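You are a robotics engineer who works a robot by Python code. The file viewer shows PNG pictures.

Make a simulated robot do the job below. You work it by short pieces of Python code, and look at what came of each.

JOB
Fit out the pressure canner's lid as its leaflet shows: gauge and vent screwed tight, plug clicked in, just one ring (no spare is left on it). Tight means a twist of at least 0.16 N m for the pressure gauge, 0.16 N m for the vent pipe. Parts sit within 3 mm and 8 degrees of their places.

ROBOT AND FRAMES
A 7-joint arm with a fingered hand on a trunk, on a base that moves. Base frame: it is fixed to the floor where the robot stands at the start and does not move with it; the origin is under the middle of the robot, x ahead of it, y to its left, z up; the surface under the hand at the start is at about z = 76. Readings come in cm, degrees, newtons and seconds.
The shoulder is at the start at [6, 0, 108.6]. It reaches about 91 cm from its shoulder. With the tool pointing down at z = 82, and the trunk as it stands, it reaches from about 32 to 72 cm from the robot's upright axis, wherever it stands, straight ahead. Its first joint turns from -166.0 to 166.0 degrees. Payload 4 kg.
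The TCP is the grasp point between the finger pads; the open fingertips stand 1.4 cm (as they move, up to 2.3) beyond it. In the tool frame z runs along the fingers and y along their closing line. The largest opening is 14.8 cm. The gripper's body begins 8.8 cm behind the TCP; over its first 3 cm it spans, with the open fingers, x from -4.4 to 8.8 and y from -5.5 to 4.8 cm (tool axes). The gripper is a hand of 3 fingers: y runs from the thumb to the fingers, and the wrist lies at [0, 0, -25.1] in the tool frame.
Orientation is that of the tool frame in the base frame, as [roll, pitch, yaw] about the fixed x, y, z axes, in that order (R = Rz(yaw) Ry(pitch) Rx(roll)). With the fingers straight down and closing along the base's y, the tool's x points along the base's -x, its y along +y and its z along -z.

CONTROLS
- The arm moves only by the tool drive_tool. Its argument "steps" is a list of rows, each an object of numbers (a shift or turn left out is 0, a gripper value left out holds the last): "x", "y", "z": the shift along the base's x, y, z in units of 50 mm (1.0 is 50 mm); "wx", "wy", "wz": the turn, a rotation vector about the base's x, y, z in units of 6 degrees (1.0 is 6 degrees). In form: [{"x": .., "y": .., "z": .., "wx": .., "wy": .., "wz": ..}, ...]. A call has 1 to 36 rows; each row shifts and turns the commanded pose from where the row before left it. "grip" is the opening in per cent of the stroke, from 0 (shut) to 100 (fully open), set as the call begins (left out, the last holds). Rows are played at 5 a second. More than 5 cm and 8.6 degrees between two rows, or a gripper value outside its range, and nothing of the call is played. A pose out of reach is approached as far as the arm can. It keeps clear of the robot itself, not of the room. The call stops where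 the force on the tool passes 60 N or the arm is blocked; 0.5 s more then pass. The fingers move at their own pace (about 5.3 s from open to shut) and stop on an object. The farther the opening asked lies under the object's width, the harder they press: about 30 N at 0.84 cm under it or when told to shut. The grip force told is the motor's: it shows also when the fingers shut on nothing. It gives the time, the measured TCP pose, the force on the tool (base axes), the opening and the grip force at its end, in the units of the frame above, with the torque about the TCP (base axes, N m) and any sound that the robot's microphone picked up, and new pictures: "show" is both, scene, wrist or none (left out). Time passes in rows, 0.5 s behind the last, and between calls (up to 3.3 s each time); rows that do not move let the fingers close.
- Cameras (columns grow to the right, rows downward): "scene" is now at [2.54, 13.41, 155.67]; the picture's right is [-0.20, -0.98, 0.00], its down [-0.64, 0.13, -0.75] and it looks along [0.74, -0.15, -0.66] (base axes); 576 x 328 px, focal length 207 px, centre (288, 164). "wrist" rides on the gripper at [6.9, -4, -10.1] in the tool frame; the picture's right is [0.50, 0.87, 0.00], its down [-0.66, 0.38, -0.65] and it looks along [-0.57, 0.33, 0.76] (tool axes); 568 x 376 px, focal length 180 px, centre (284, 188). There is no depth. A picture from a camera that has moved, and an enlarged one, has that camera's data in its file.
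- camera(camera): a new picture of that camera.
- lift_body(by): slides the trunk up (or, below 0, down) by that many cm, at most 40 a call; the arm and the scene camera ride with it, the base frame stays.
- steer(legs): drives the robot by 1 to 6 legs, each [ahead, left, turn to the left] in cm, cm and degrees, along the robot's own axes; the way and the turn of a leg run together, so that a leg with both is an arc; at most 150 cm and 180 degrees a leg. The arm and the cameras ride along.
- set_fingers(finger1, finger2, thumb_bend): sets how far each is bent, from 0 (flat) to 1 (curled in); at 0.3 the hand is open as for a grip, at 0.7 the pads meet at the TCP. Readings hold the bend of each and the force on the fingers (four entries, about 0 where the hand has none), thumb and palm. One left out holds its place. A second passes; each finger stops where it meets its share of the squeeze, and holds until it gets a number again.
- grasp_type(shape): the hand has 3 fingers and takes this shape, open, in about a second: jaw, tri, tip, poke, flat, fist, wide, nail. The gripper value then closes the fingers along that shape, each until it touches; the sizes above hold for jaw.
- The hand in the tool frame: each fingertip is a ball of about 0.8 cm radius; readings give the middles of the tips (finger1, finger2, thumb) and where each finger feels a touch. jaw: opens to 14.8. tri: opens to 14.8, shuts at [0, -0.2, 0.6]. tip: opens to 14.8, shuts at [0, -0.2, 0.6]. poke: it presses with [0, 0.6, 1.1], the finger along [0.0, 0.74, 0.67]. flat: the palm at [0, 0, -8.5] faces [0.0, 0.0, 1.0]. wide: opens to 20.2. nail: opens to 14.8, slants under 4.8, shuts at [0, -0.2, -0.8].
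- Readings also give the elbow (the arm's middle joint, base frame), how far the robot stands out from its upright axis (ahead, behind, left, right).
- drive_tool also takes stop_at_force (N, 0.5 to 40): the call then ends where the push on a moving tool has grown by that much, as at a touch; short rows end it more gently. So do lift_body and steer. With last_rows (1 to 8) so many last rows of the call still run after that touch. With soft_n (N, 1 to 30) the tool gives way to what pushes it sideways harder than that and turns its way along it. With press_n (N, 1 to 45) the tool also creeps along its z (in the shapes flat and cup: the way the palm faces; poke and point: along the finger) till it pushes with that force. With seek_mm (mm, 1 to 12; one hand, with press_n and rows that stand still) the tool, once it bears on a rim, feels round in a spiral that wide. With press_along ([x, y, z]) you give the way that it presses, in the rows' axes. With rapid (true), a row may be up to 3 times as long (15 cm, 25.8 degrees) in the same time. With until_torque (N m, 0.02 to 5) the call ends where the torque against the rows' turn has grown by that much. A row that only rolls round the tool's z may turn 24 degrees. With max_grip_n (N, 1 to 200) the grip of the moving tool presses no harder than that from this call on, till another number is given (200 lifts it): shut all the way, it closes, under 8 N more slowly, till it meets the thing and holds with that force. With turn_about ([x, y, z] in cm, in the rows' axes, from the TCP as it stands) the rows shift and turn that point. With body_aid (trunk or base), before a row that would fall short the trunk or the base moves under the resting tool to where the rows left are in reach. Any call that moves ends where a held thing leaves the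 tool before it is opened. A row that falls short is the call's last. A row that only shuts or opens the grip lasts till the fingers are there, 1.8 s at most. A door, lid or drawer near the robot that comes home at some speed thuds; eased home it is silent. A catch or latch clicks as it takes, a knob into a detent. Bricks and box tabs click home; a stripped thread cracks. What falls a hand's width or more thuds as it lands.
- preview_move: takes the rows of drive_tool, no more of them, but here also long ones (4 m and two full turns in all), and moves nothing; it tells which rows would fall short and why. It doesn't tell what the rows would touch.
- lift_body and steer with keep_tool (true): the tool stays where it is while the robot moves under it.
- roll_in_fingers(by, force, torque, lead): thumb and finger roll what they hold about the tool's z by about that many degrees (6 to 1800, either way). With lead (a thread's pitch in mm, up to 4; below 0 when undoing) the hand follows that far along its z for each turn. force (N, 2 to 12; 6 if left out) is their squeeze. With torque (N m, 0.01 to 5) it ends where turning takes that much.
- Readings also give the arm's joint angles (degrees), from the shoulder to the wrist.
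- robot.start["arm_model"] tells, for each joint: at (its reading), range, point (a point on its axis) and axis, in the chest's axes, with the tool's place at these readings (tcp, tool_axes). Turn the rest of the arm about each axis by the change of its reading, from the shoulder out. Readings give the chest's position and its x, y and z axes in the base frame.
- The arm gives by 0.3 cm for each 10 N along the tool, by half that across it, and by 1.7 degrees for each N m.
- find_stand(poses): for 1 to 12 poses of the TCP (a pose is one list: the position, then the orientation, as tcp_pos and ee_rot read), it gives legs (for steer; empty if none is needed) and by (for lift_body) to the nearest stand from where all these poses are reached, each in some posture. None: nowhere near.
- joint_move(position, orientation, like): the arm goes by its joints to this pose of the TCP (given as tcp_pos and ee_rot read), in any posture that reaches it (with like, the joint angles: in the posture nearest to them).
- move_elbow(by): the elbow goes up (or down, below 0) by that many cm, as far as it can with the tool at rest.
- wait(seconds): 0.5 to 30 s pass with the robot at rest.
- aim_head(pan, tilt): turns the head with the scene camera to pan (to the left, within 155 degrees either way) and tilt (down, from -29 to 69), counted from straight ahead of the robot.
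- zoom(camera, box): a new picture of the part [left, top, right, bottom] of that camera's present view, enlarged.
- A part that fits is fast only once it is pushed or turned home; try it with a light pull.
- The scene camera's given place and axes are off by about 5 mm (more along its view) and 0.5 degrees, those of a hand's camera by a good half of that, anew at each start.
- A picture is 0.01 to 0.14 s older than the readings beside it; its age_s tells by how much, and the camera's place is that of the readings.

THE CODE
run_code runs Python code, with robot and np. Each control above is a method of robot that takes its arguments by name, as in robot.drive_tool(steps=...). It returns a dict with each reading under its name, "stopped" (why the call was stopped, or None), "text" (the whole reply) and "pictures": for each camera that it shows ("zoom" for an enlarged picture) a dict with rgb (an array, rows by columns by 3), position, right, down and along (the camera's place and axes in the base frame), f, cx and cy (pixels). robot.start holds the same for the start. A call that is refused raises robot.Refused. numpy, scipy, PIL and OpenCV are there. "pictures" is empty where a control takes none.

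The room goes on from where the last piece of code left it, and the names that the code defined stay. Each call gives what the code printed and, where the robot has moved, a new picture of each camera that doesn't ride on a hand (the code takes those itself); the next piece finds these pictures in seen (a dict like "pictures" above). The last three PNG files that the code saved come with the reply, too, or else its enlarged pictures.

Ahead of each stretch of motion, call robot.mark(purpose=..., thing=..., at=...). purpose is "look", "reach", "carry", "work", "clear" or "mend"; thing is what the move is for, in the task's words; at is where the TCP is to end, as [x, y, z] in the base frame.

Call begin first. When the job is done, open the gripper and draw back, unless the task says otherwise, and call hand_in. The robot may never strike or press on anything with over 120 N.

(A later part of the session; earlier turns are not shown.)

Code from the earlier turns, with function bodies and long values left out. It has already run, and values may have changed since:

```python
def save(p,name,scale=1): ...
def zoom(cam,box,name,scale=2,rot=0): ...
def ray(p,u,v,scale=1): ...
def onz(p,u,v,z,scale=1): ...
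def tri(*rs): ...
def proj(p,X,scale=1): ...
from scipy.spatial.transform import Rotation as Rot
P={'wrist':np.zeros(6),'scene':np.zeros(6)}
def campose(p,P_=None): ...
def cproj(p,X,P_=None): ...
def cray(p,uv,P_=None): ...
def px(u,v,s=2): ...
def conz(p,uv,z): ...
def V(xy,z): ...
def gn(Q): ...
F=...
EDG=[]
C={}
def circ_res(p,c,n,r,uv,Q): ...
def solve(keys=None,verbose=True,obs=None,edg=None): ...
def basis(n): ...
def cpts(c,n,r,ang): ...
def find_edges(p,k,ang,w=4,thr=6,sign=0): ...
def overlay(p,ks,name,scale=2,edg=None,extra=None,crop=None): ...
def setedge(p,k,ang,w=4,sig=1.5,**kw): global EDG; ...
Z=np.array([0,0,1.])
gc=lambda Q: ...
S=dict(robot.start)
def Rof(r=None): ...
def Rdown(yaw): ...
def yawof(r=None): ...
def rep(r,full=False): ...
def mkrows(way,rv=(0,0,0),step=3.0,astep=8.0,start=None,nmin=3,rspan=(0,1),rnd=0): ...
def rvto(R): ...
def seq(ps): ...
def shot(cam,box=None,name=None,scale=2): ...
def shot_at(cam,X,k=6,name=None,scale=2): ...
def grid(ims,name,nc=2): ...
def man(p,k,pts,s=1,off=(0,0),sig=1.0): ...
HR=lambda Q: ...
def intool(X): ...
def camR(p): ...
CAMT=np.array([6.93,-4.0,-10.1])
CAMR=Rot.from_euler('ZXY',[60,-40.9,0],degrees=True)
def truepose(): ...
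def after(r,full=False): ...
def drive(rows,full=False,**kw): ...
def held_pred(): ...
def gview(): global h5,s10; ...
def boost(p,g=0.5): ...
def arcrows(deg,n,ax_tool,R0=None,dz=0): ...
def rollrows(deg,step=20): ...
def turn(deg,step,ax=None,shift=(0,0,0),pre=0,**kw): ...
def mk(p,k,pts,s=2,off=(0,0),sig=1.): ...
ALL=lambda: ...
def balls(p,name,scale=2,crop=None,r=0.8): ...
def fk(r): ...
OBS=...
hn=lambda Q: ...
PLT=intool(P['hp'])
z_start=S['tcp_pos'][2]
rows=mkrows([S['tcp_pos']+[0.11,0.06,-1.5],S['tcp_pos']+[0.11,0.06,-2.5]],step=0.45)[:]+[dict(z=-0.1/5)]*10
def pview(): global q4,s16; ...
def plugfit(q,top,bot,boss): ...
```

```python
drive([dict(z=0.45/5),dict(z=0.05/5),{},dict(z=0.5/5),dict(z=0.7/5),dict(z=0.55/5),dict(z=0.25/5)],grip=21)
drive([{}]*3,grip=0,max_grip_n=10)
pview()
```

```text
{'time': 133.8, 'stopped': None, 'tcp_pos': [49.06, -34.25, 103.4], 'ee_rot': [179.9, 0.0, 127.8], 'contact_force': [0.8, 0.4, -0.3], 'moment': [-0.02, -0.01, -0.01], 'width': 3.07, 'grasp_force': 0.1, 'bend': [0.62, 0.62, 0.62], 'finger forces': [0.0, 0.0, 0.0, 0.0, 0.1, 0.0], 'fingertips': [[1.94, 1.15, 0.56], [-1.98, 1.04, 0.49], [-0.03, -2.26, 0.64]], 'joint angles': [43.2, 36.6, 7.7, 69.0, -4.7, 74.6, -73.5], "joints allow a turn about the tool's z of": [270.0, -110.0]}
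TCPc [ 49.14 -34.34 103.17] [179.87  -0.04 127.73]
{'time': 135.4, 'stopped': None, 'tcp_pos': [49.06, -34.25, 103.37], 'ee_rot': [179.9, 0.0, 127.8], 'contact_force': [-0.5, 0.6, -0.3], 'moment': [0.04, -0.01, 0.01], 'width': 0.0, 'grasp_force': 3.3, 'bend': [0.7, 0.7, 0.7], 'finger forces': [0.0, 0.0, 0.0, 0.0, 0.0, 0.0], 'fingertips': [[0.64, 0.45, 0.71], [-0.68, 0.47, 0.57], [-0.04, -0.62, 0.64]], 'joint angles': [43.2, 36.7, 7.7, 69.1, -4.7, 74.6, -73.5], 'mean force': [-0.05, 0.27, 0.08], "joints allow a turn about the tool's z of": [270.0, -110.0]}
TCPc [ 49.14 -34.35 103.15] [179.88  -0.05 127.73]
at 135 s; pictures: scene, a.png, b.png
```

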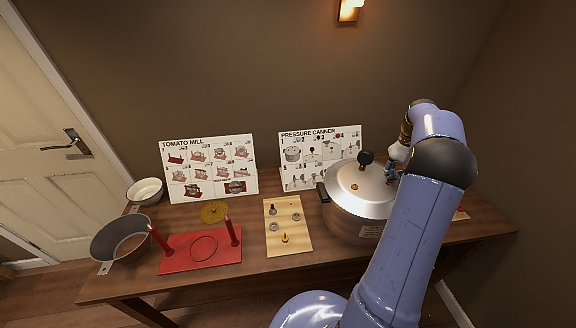

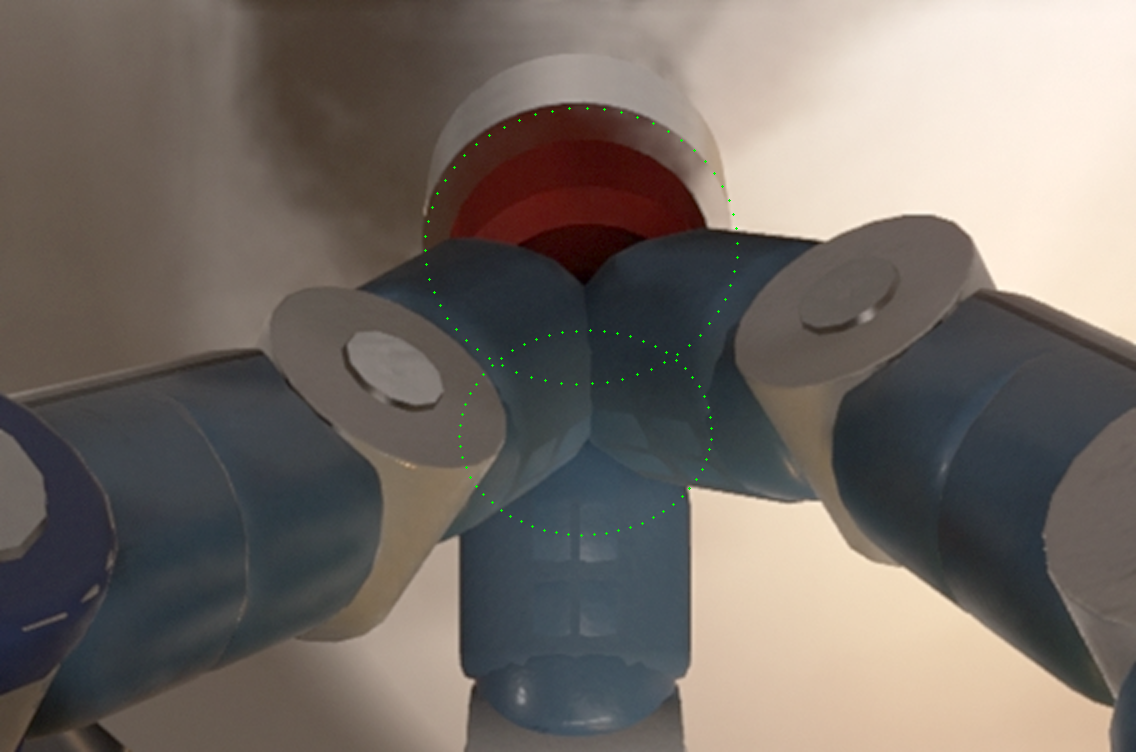

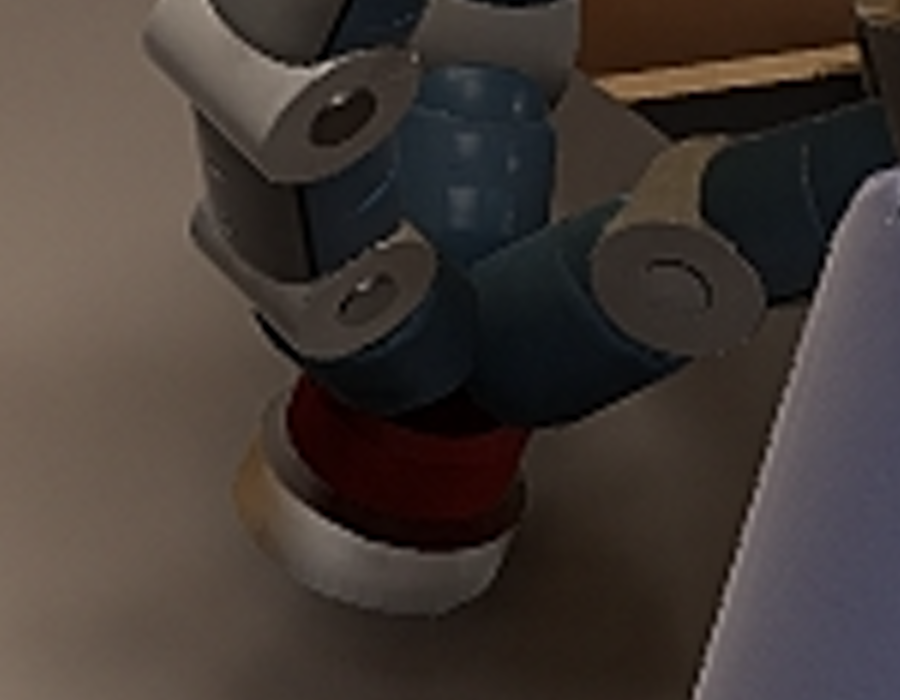

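```python
r=drive([dict(x=-0.04/5,y=0.06/5)]+[{}]*7,press_n=30,max_grip_n=30,full=True)
pview()
```

```text
time: 137.2
tcp_pos: [48.97, -34.36, 102.74]
ee_rot: [179.9, 0.3, 127.9]
contact_force: [-2.1, -0.1, 30.2]
mean force: [-1.39, -0.3, 23.59]
moment: [0.03, 0.06, -0.01]
width: 0.0
grasp_force: 30.2
shape: jaw
bend: [0.71, 0.71, 0.7]
finger forces: [0.1, 0.0, 0.1, 0.0, 0.0, 0.0]
fingertips: [[0.35, 0.52, 0.53], [-0.56, 0.41, 0.47], [-0.01, -0.3, 0.51]]
joint angles: [43.2, 36.7, 7.7, 70.2, -4.8, 73.1, -73.4]
elbow: [22.97, -15.72, 133.43]
joints allow a turn about the tool's z of: [270.0, -110.0]
trunk travel left (down, up): [-52.2, 6.8]
robot x, y, heading: [0.14, 0.15, -0.1]
stands out: [54.1, 28.5, 32.5, 39.4]
chest position: [-0.18, 0.17, 108.58]
chest axes: [[1.0, 0.0, 0.0017], [0.0, 1.0, -0.0011], [-0.0017, 0.0011, 1.0]]
head pan, tilt: [-11.3, 41.0]
heard: snap
TCPc [ 48.98 -34.24 102.75] [179.94   0.38 127.85]
at 137 s; pictures: scene, a.png, b.png
```

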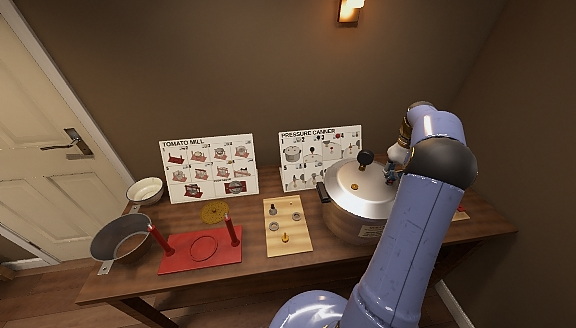

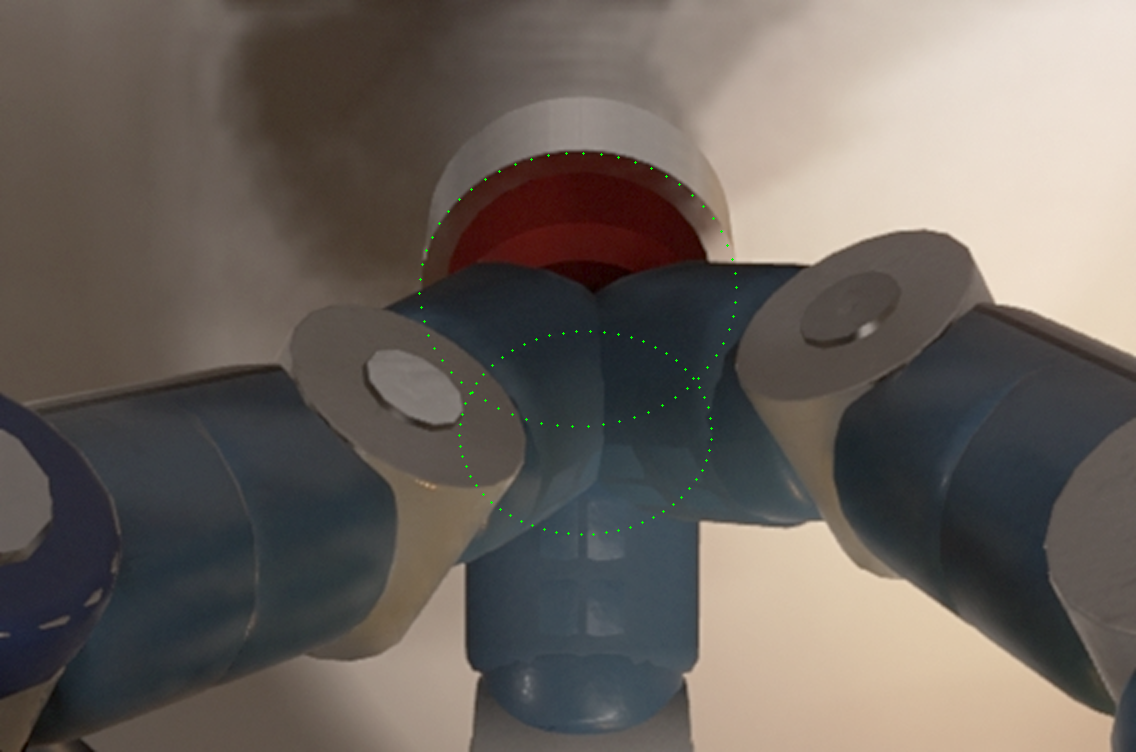

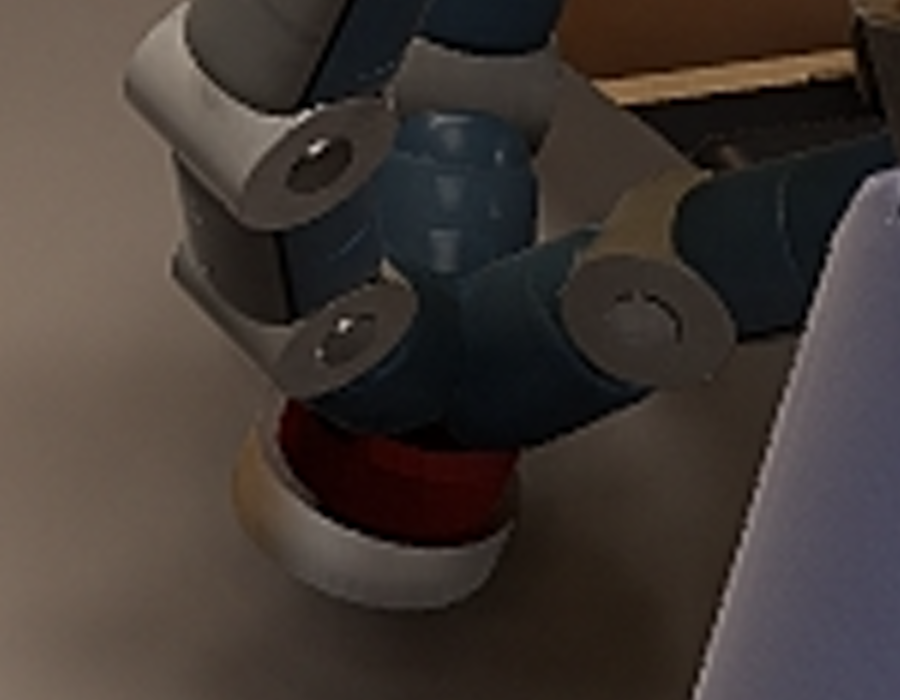

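```python
drive([dict(z=0.7/5),dict(z=0.4/5)])
drive([{}]*4+mkrows([V(S['tcp_pos'][:2],101.75)],step=0.45),grip=22)
drive([{}]*4,grip=0,max_grip_n=9)
z0=S['tcp_pos'][2]
r=drive([dict(z=0.05/5)]*4+[{}]*3,full=True)
print('rose',S['tcp_pos'][2]-z0); pview()
```

```text
{'time': 137.8, 'stopped': None, 'tcp_pos': [49.01, -34.29, 102.87], 'ee_rot': [180.0, 0.1, 127.7], 'contact_force': [-0.6, -0.8, 6.6], 'moment': [-0.02, 0.01, 0.06], 'width': 0.0, 'grasp_force': 29.7, 'bend': [0.71, 0.71, 0.7], 'finger forces': [0.1, 0.0, 0.0, 0.0, 0.0, 0.0], 'fingertips': [[0.35, 0.52, 0.53], [-0.56, 0.41, 0.47], [-0.01, -0.3, 0.51]], 'joint angles': [43.1, 36.6, 7.7, 70.0, -4.8, 73.6, -73.4], "joints allow a turn about the tool's z of": [270.0, -110.0]}
TCPc [ 49.01 -34.17 102.8 ] [179.98   0.06 127.73]
{'time': 140.8, 'stopped': None, 'tcp_pos': [49.07, -34.18, 101.34], 'ee_rot': [179.9, -0.1, 127.9], 'contact_force': [0.6, -0.2, -0.2], 'moment': [-0.03, 0.02, -0.02], 'width': 3.19, 'grasp_force': 0.0, 'bend': [0.61, 0.61, 0.61], 'finger forces': [0.0, 0.1, 0.0, 0.0, 0.0, 0.1], 'fingertips': [[2.06, 1.18, 0.62], [-2.06, 1.18, 0.53], [0.0, -2.4, 0.64]], 'joint angles': [43.1, 37.2, 7.6, 71.5, -4.7, 71.7, -73.3], "joints allow a turn about the tool's z of": [270.0, -110.0]}
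TCPc [ 49.11 -34.29 101.47] [179.98  -0.07 127.78]
{'time': 142.5, 'stopped': None, 'tcp_pos': [49.03, -34.19, 101.38], 'ee_rot': [179.9, 0.0, 127.9], 'contact_force': [-0.8, 0.1, -0.3], 'moment': [0.0, -0.06, -0.01], 'width': 1.84, 'grasp_force': 9.1, 'bend': [0.66, 0.66, 0.65], 'finger forces': [8.1, 7.8, 0.0, 0.0, 8.4, 0.1], 'fingertips': [[1.43, 0.78, 0.62], [-1.34, 0.84, 0.55], [-0.05, -1.7, 0.52]], 'joint angles': [43.2, 37.1, 7.6, 71.6, -4.7, 71.6, -73.3], 'mean force': [-0.32, 0.05, 0.42], 'touch': [[0.87, 0.47, 0.71], [-1.03, 0.63, 0.86], [0.02, -1.12, 0.56]], "joints allow a turn about the tool's z of": [270.0, -110.0]}
TCPc [ 49.07 -34.29 101.5 ] [179.93  -0.02 127.77]
time: 144.1
tcp_pos: [49.1, -34.31, 101.47]
ee_rot: [179.9, -0.1, 127.8]
contact_force: [-0.9, 1.3, -4.1]
mean force: [-1.19, 0.37, -3.72]
moment: [0.02, 0.05, -0.02]
width: 1.83
grasp_force: 8.8
shape: jaw
bend: [0.66, 0.66, 0.65]
finger forces: [7.4, 6.5, 0.1, 0.0, 8.0, 0.0]
fingertips: [[1.43, 0.78, 0.62], [-1.34, 0.84, 0.55], [-0.05, -1.7, 0.52]]
touch: [[0.88, 0.56, 0.67], [-1.04, 0.48, 0.74], [0.07, -1.11, 0.65]]
joint angles: [43.1, 37.1, 7.6, 71.5, -4.7, 71.8, -73.3]
elbow: [23.45, -15.53, 133.32]
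joints allow a turn about the tool's z of: [270.0, -110.0]
trunk travel left (down, up): [-52.1, 6.9]
robot x, y, heading: [0.14, 0.15, -0.1]
stands out: [54.9, 28.5, 32.3, 39.5]
chest position: [-0.04, 0.0, 108.51]
chest axes: [[1.0, 0.0, -0.0003], [0.0, 1.0, 0.0002], [0.0003, -0.0002, 1.0]]
head pan, tilt: [-11.3, 41.0]
TCPc [ 49.08 -34.15 101.54] [179.88  -0.12 127.77]
rose 0.04216759906283585
at 144 s; pictures: scene, a.png, b.png
```

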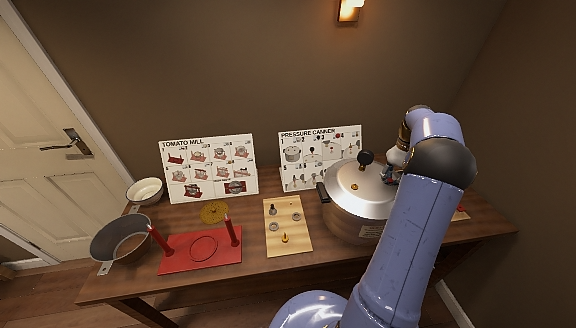

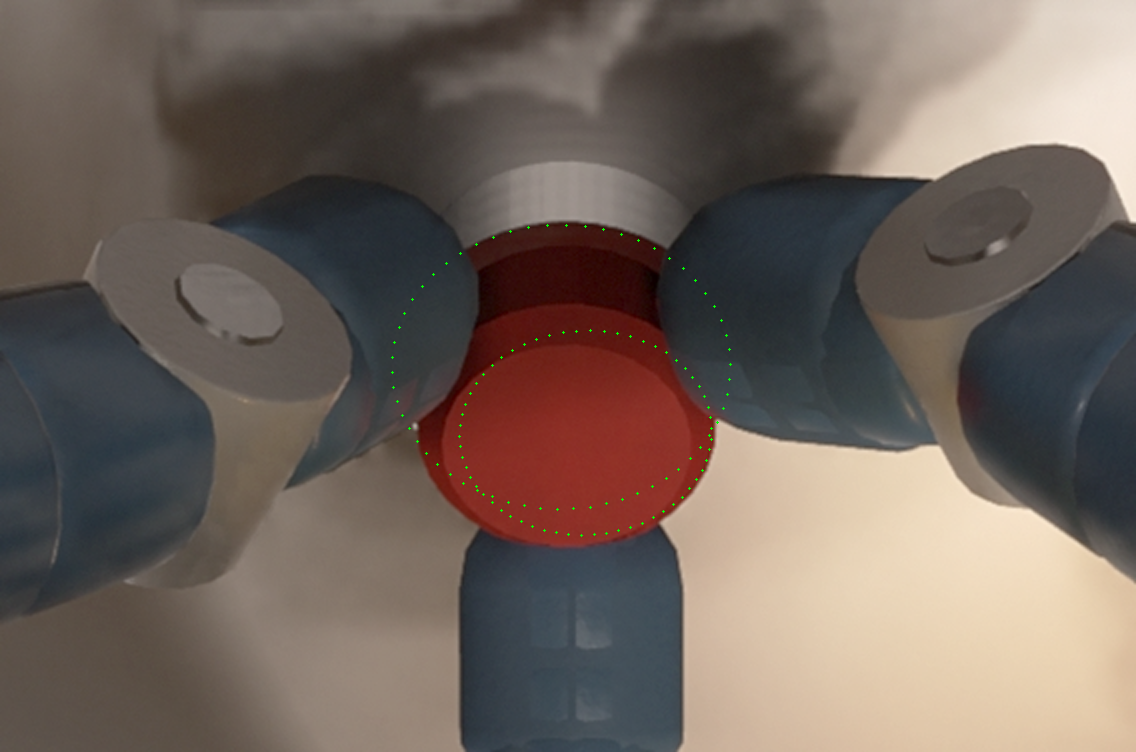

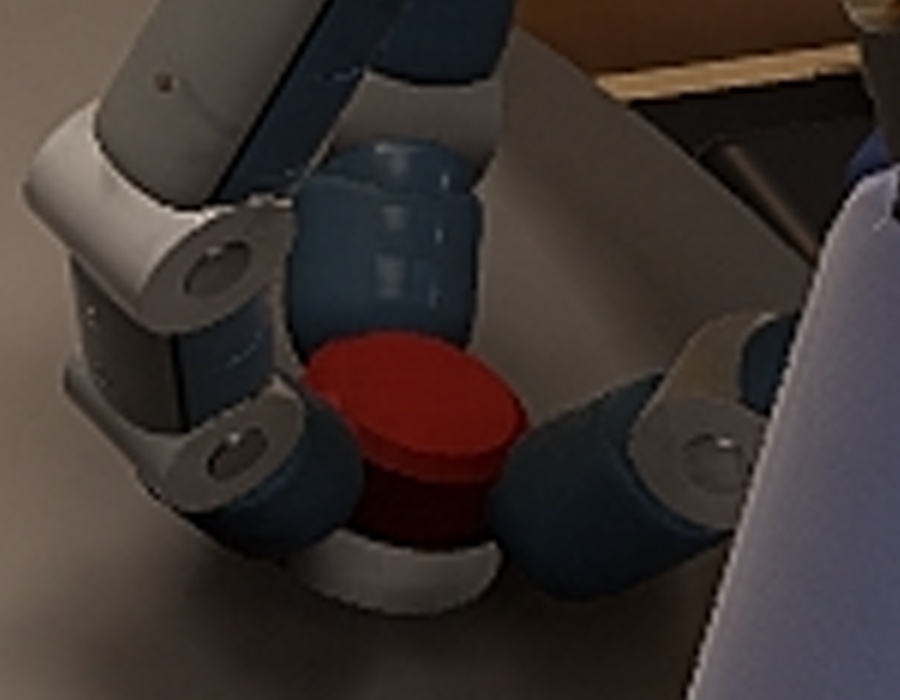

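```python
s17=shot('scene',[250,195,346,250]); print('vent tip seen/pred',cproj(s17,F['vent tip'](P))*2); overlay(s17,['vent tip','reg top','ringLo','ringRo'],'c.png')
robot.mark(purpose='clear',thing='plug',at=[49,-34,107])
drive([dict(z=-0.1/5),{},{}],grip=32)
robot.mark(purpose='reach',thing='vent pipe',at=[46.55,6.2,78.6])
tg=V(P['vent'],84.3)
rows=mkrows([V(S['tcp_pos'][:2],108.5),[46.5,-22,108.5],V(P['vent'],107),tg],rvto(Rdown(192)),step=3.2,rnd=7,rspan=(0.3,0.9))
t=robot.preview_move(steps=rows)['text']; print(len(rows),t)
drive(rows)
u0=shot_at('wrist',F['vent nut top'](P)+[0,0,1],3); overlay(u0,['vnut','vtip'],'a.png')
```

```text
vent tip seen/pred [418.86 456.64]
{'time': 146.3, 'stopped': None, 'tcp_pos': [49.11, -34.31, 101.52], 'ee_rot': [179.9, 0.0, 127.9], 'contact_force': [0.4, 0.2, -0.2], 'moment': [0.02, -0.01, 0.0], 'width': 4.78, 'grasp_force': 0.0, 'bend': [0.57, 0.58, 0.57], 'finger forces': [0.0, 0.0, 0.0, 0.1, 0.0, 0.0], 'fingertips': [[2.7, 1.61, 0.57], [-2.68, 1.63, 0.62], [-0.08, -3.18, 0.57]], 'joint angles': [43.1, 37.1, 7.6, 71.3, -4.7, 71.8, -73.3], 'mean force': [-0.66, 0.27, 0.2], "joints allow a turn about the tool's z of": [270.0, -110.0]}
TCPc [ 49.09 -34.15 101.59] [179.91  -0.08 127.79]
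28 every row is in reach
fingertips at the last pose, as now bent (base frame): [[43.5, 7.1, 83.7], [48.7, 8.2, 83.7], [47.1, 3.0, 83.7]]
{'time': 152.2, 'stopped': None, 'tcp_pos': [46.54, 6.13, 84.3], 'ee_rot': [-179.7, 0.1, -167.7], 'contact_force': [-0.4, -0.1, -0.4], 'moment': [0.02, 0.02, -0.04], 'width': 4.75, 'grasp_force': 0.0, 'bend': [0.57, 0.57, 0.57], 'finger forces': [0.1, 0.0, 0.0, 0.0, 0.0, 0.0], 'fingertips': [[2.7, 1.61, 0.57], [-2.68, 1.63, 0.62], [-0.08, -3.18, 0.57]], 'joint angles': [9.5, 34.2, 22.0, 116.8, -23.3, 33.1, -73.5], "joints allow a turn about the tool's z of": [320.0, -130.0]}
TCPc [46.43  6.15 84.33] [-179.67    0.01 -167.77]
at 152 s; pictures: scene, c.png, a.png
```

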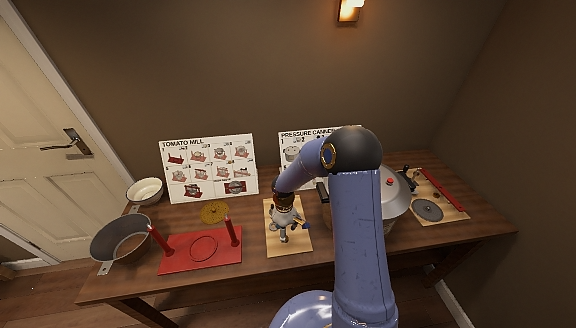

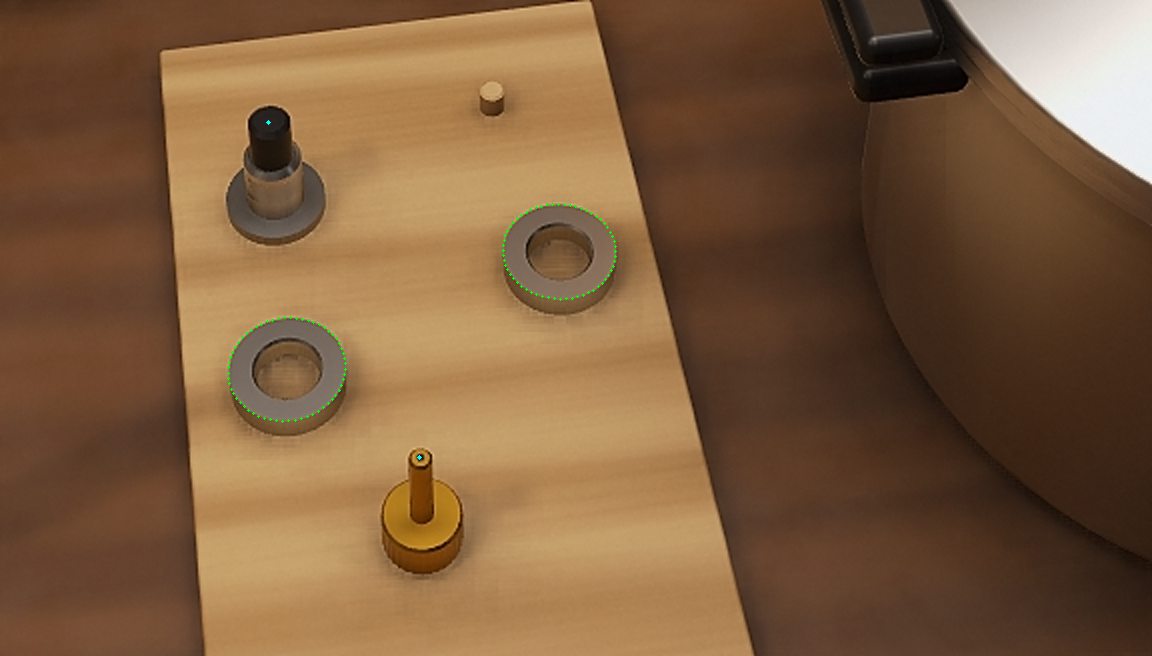

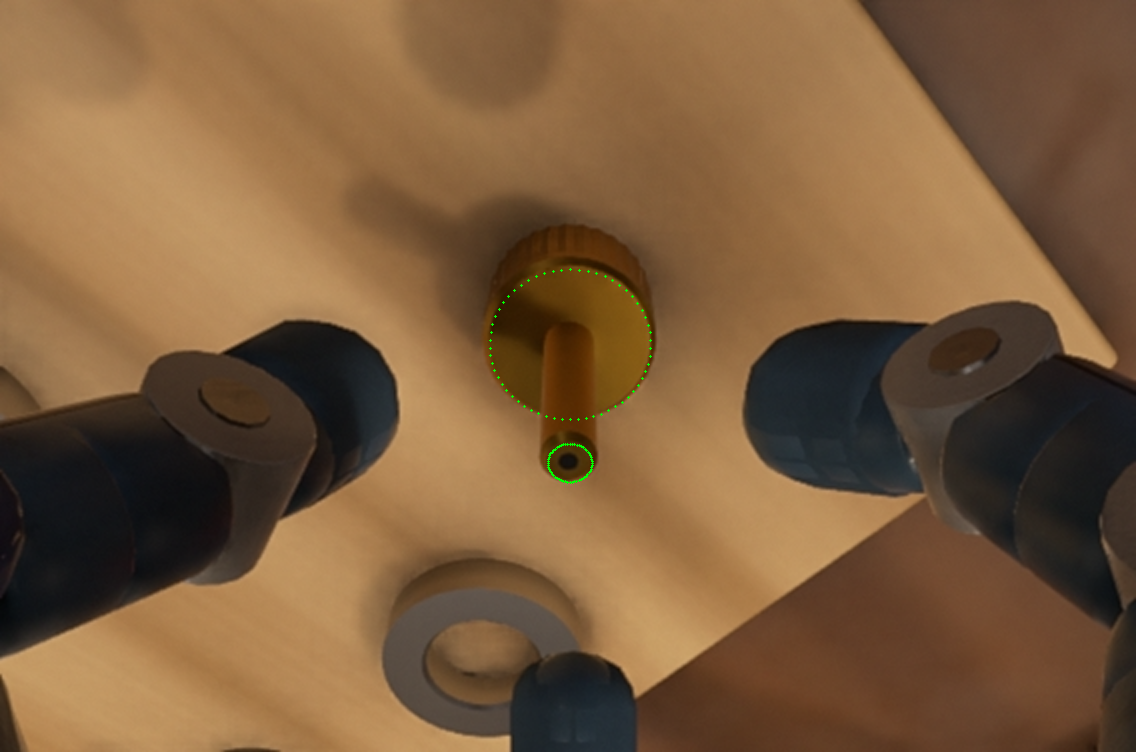

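```python
tg=V(P['vent']+[0,-0.04],78.65)
drive(mkrows([tg+[0,0,3],tg],rvto(Rdown(196)),step=1.1))
u1=shot_at('wrist',F['vent nut top'](P)+[0,0,1],3); overlay(u1,['vnut','vtip'],'a.png')
drive([{}]*5,grip=0,max_grip_n=14)
u2=shot_at('wrist',F['vent nut top'](P)+[0,0,1],3); overlay(u2,['vnut','vtip'],'b.png')
```

```text
{'time': 153.9, 'stopped': None, 'tcp_pos': [46.46, 6.23, 78.7], 'ee_rot': [179.7, -0.1, -163.9], 'contact_force': [0.6, -1.6, -0.2], 'moment': [-0.02, 0.02, 0.0], 'width': 4.75, 'grasp_force': 0.1, 'bend': [0.57, 0.57, 0.57], 'finger forces': [0.0, 0.1, 0.0, 0.1, 0.1, 0.0], 'fingertips': [[2.7, 1.61, 0.57], [-2.68, 1.63, 0.62], [-0.08, -3.18, 0.57]], 'joint angles': [6.9, 42.3, 18.5, 115.7, -28.2, 26.4, -73.4], "joints allow a turn about the tool's z of": [320.0, -130.0]}
TCPc [46.47  6.25 78.52] [ 179.87   -0.15 -163.88]
{'time': 156.3, 'stopped': None, 'tcp_pos': [46.45, 6.23, 78.7], 'ee_rot': [179.7, 0.0, -163.9], 'contact_force': [-1.0, 0.0, 0.2], 'moment': [-0.01, 0.01, 0.01], 'width': 2.45, 'grasp_force': 13.7, 'bend': [0.65, 0.64, 0.64], 'finger forces': [11.8, 12.3, 0.0, 0.0, 12.9, 0.0], 'fingertips': [[1.53, 1.03, 0.53], [-1.7, 1.12, 0.49], [-0.03, -1.72, 0.47]], 'joint angles': [6.9, 42.2, 18.5, 115.8, -28.2, 26.4, -73.3], 'mean force': [0.11, -0.06, 0.09], 'touch': [[1.21, 0.72, 0.46], [-1.29, 0.94, 0.32], [-0.06, -1.23, 0.55]], "joints allow a turn about the tool's z of": [320.0, -130.0]}
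TCPc [46.45  6.26 78.52] [ 179.88   -0.13 -163.89]
at 156 s; pictures: scene, a.png, b.png
```

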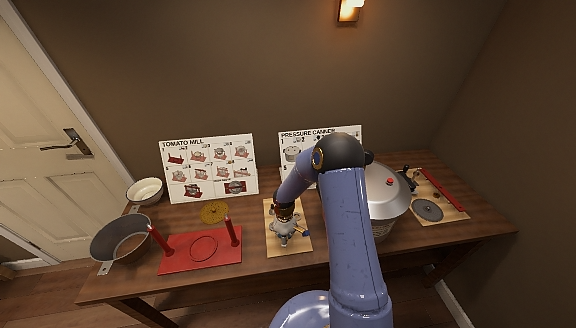

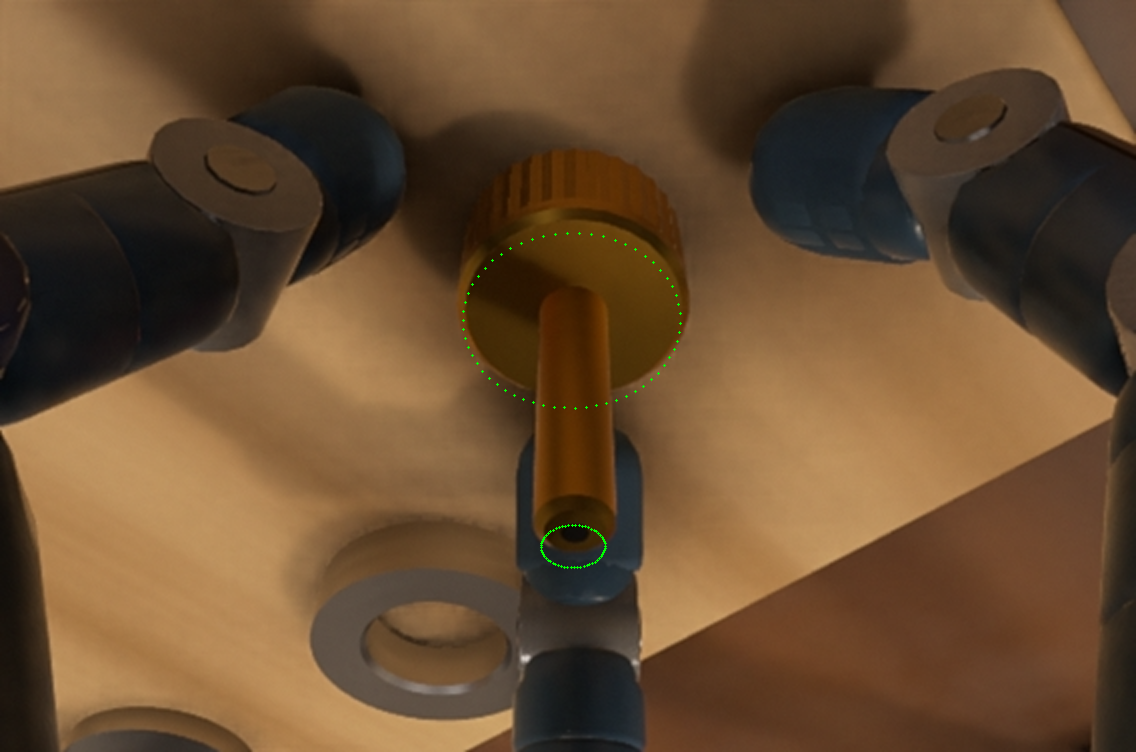

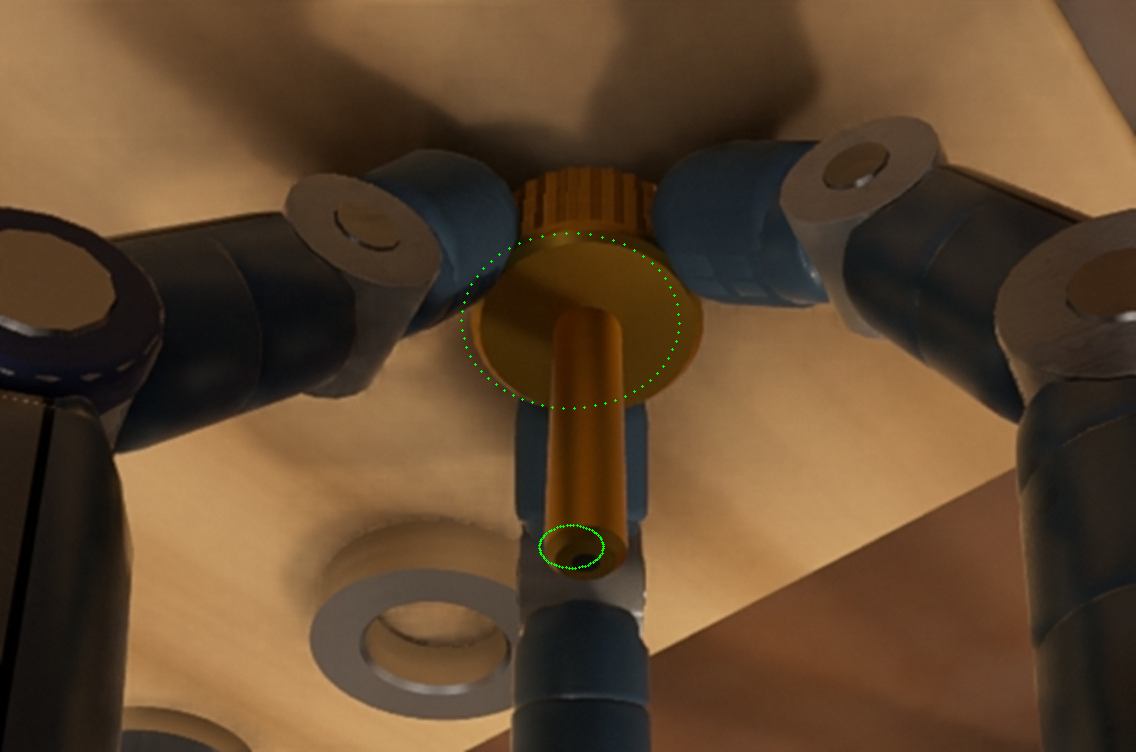

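```python
robot.mark(purpose='carry',thing='vent pipe',at=[49.5,-20.6,102.4])
Rg=Rdown(232); tg=V(P['vstud'],106.2)-Rg.apply([-0.07,0.22,0])
rows=mkrows([V(S['tcp_pos'][:2],107.5),tg+[0,0,2.2],tg],rvto(Rg),step=3.0,rnd=8,rspan=(0.15,0.8))
print(len(rows),robot.preview_move(steps=rows)['text'])
drive(rows)
u3=shot_at('wrist',S['tcp_pos']+Rof().apply([0,0,1.0]),3.2); overlay(u3,['vbossc','vstudc'],'a.png')
s18=shot('scene',[315,150,411,205],'b.png')
```

```text
25 every row is in reach
fingertips at the last pose, as now bent (base frame): [[47.9, -21.6, 105.8], [49.9, -18.9, 105.8], [51.1, -22.0, 105.8]]
{'time': 161.8, 'stopped': None, 'tcp_pos': [49.74, -21.0, 106.3], 'ee_rot': [179.9, -0.1, -128.3], 'contact_force': [0.2, -0.8, -1.1], 'moment': [-0.03, -0.01, 0.02], 'width': 2.44, 'grasp_force': 14.1, 'bend': [0.65, 0.64, 0.64], 'finger forces': [11.7, 12.9, 0.1, 0.1, 13.7, 0.0], 'fingertips': [[1.53, 1.03, 0.53], [-1.81, 1.02, 0.48], [-0.03, -1.72, 0.47]], 'joint angles': [48.6, 26.2, 32.3, 85.0, -14.4, 73.0, -156.5], 'touch': [[1.2, 0.69, 0.38], [-1.41, 0.73, 0.4], [-0.09, -1.22, 0.57]], "joints allow a turn about the tool's z of": [350.0, -50.0]}
TCPc [ 49.83 -20.94 106.41] [ 179.94   -0.2  -128.19]
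at 162 s; pictures: scene, a.png, b.png
```

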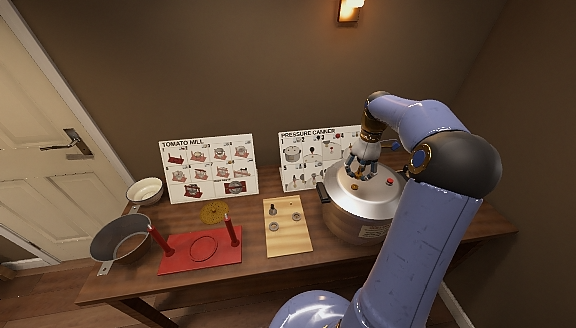

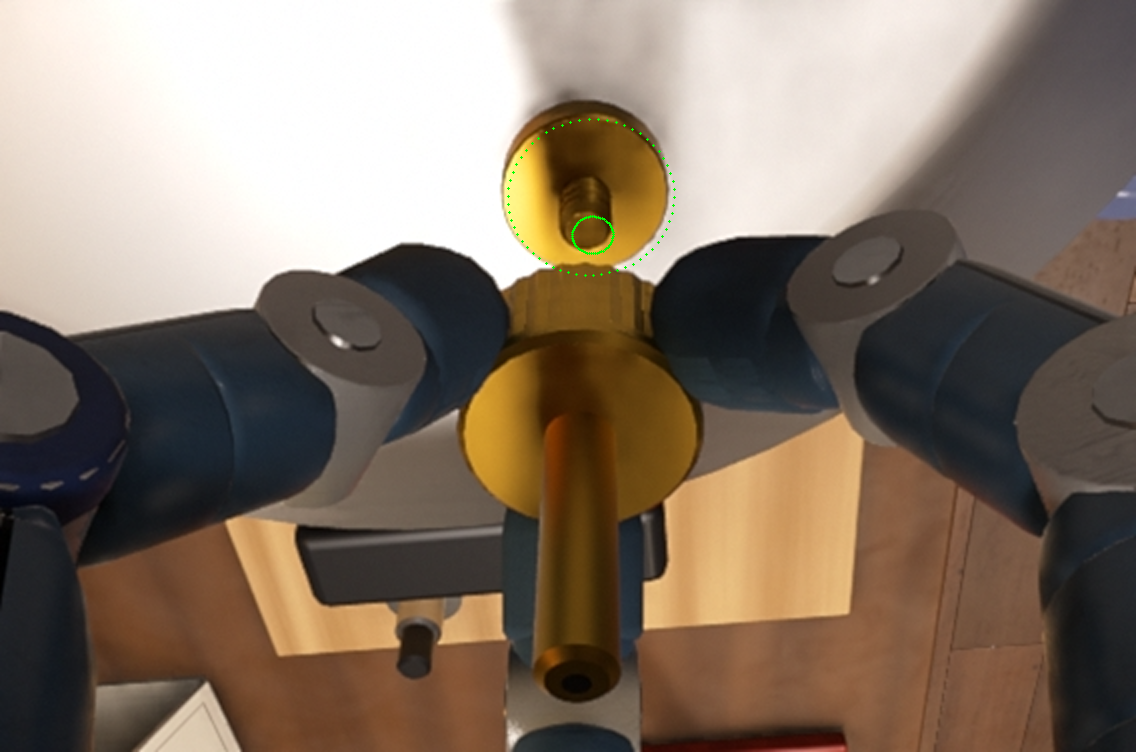

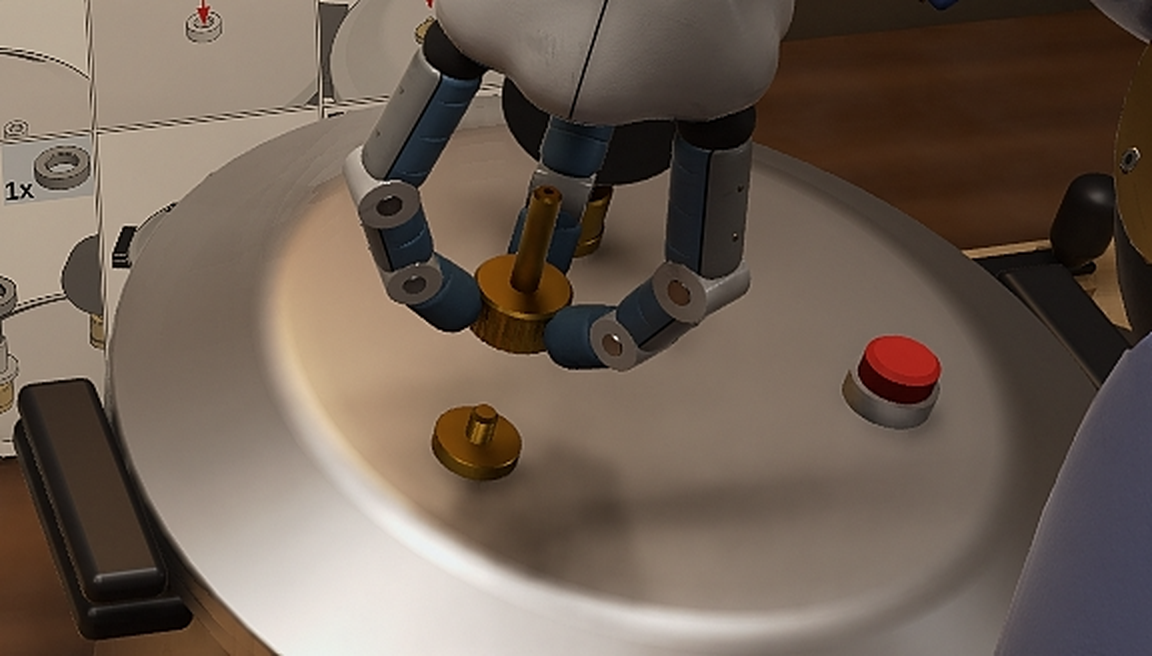

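```python
u4=shot_at('wrist',S['tcp_pos']+Rof().apply([0,0,2.6]),5)
OBS+=[(u3,'vstud',px(587.5,231),1),(s18,'vstud',px(484,412),.7)]
man(u3,'vbossc',[(502,185),(667,185),(527,246),(643,246)],2)
for o in OBS+EDG: P.setdefault('pose_'+o[0]['pid'],np.zeros(6))
pk=['pose_'+u3['pid'],'pose_'+s18['pid']]
solve(pk,verbose=False)
setedge(u4,'vbossc',np.r_[np.arange(-15,60,6),np.arange(110,180,6)],3,sign=1); solve(pk,verbose=pk)
P['hp']=S['tcp_pos']+Rof().apply([-0.07,0.22,0]); P['hpr']=np.zeros(2)
C['Vn']=lambda Q:(Q['hp'],hn(Q),Q['rvn'][0]); C['Vo']=lambda Q:(Q['hp']-0.1*hn(Q),hn(Q),Q['rvn'][0]+0.1); C['Vb']=lambda Q:(Q['hp']-(Q['hnut'][0]-0.1)*hn(Q),hn(Q),Q['rvn'][0]+0.1)
F['Vt']=lambda Q:Q['hp']+hn(Q)*(Q['hvent'][0]-Q['hnut'][0]); C['Vtc']=lambda Q:(F['Vt'](Q),hn(Q),Q['rvt'][0]); F['Vc']=lambda Q:Q['hp']
O=[(u3,'Vt',px(576.5,683),.7),(s18,'Vt',px(547,193),.7),(s18,'Vc',px(523,286),1)]
E=[mk(u3,'Vn',[(466,425),(580,345),(696,425),(505,500),(660,497)])]
solve(['hp','hpr'],obs=O,edg=E)
E=[(u4,'Vn',find_edges(u4,'Vn',np.arange(-200,30,6),2.5,sign=-1),1.),(u4,'Vo',find_edges(u4,'Vo',np.r_[np.arange(-5,30,5),np.arange(135,175,5)],2.5,sign=1),1.5)]
solve(['hp','hpr'],obs=O,edg=E)
pb=P['hp']-hn(P)*P['hnut'][0]; print('nut bottom - stud',pb-F['vstud'](P))
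def toolframe(p):
    o,R=campose(p); Rc=Rot.from_matrix(R)*Rot.from_rotvec(np.radians(P['wrist'][3:])).inv(); o=o-Rc.apply(P['wrist'][:3]); Rt=Rc*CAMR.inv(); return o-Rt.apply(CAMT),Rt
T,Rt=toolframe(u3); print('in tool',Rt.inv().apply(P['hp']-T),T)
overlay(u3,['Vn','Vo','Vb','Vtc','vbossc','vstudc'],'a.png'); overlay(s18,['Vn','Vb','Vt','vbossc'],'b.png',5,crop=(950,400,1650,1250))
```

```text
cost 40.4
pose_w47 [ 0.09  0.04  0.04 -0.02  0.04  0.01] +- [0.03 0.03 0.08 0.09 0.09 0.1 ]
pose_s47 [-0.   -0.01  0.    0.01 -0.   -0.  ] +- [0.08 0.08 0.09 0.06 0.06 0.1 ]
cost 2.9
hp [ 49.65 -20.75 106.43] +- [0.01 0.03 0.02]
hpr [-1.59  1.63] +- [0.46 0.29]
cost 5.7
hp [ 49.66 -20.78 106.46] +- [0.   0.01 0.02]
hpr [-1.35  1.4 ] +- [0.3  0.18]
nut bottom - stud [ 0.1  -0.2   3.62]
in tool [-0.02  0.12 -0.05] [ 49.75 -20.87 106.41]
at 162 s; pictures: a.png, b.png
```

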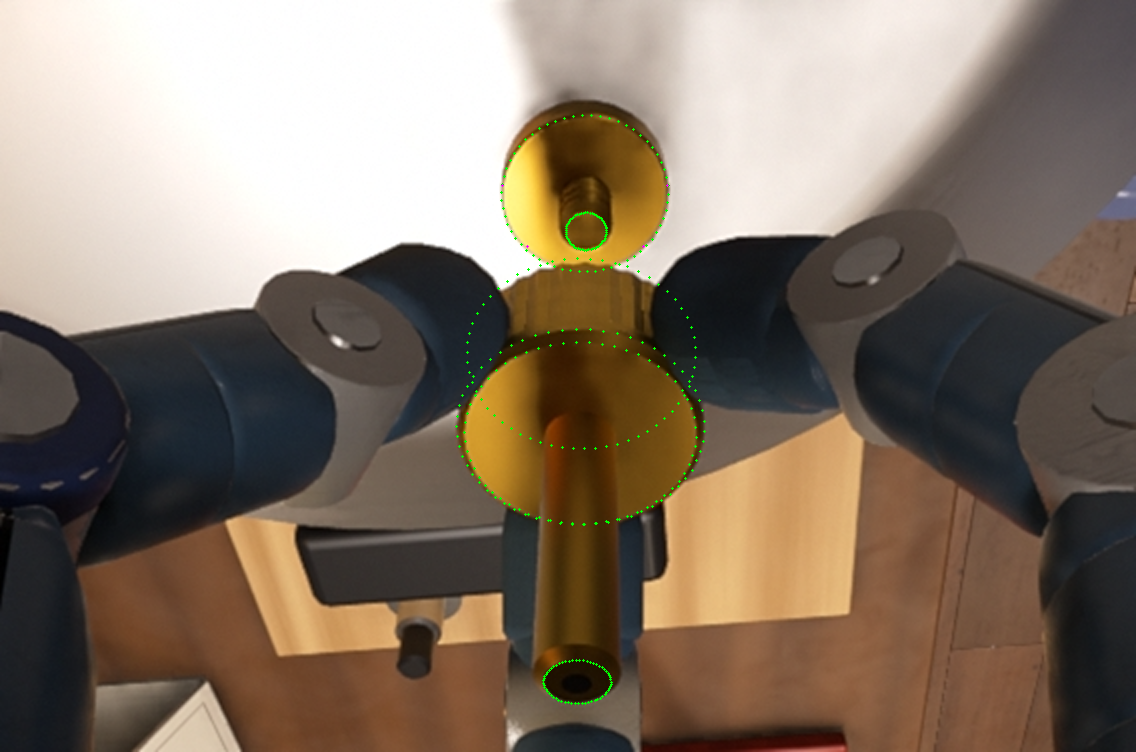

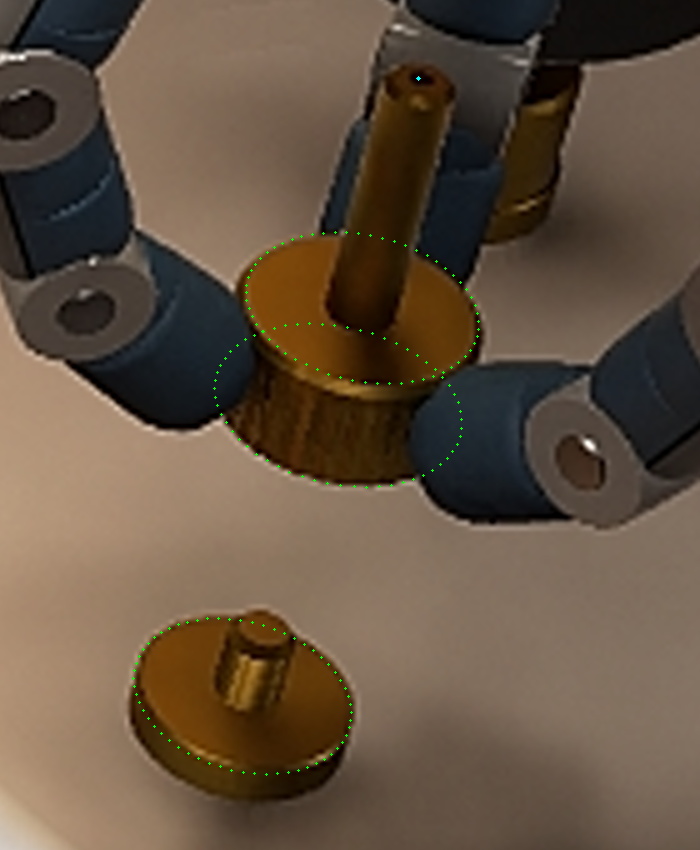

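```python
VT=Rt.inv().apply(P['hp']-T); z_start=S['tcp_pos'][2]
rows=mkrows([S['tcp_pos']+[-0.14,0.16,-2.0],S['tcp_pos']+[-0.14,0.16,-3.35]],[1.3,-1.35,0],step=0.45)+[dict(z=-0.1/5)]*13
r=drive(rows,stop_at_force=3)
print('sunk',z_start-S['tcp_pos'][2])
def vview():
    global u5,s19
    P['hp']=S['tcp_pos']+Rof().apply(VT); P['hpr']=np.zeros(2)
    u5=shot_at('wrist',S['tcp_pos']+Rof().apply([0,0,0.3]),3.2); overlay(u5,['Vn','Vtc'],'a.png')
    s19=shot('scene',[315,150,411,205]); overlay(boost(s19,0.7),[],'b.png',5,crop=(850,550,1650,1300))
vview()
```

```text
{'time': 166.5, 'stopped': "stopped in row 21: the force on the tool changed by as much as was asked; the commanded pose now lies on the row's line, as far along as the tool got", 'tcp_pos': [49.63, -20.95, 102.14], 'ee_rot': [-179.9, 1.7, -128.2], 'contact_force': [-0.2, 0.0, 1.2], 'moment': [-0.08, 0.02, 0.01], 'width': 2.31, 'grasp_force': 11.5, 'bend': [0.65, 0.64, 0.65], 'finger forces': [9.7, 11.1, 0.1, 0.1, 12.1, 0.0], 'fingertips': [[1.63, 0.86, 0.55], [-1.81, 1.02, 0.48], [0.03, -1.71, 0.57]], 'joint angles': [49.8, 27.7, 32.0, 90.9, -14.0, 65.2, -156.8], 'touch': [[1.24, 0.75, 0.54], [-1.41, 0.67, 0.34], [-0.04, -1.22, 0.43]], "joints allow a turn about the tool's z of": [360.0, -50.0], 'stopped in row 21': "the force on the tool changed by as much as was asked; the commanded pose now lies on the row's line, as far along as the tool got"}
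TCPc [ 49.61 -20.68 102.14] [-179.83    1.52 -128.11]
sunk 4.274597424466364
at 166 s; pictures: scene, a.png, b.png
```

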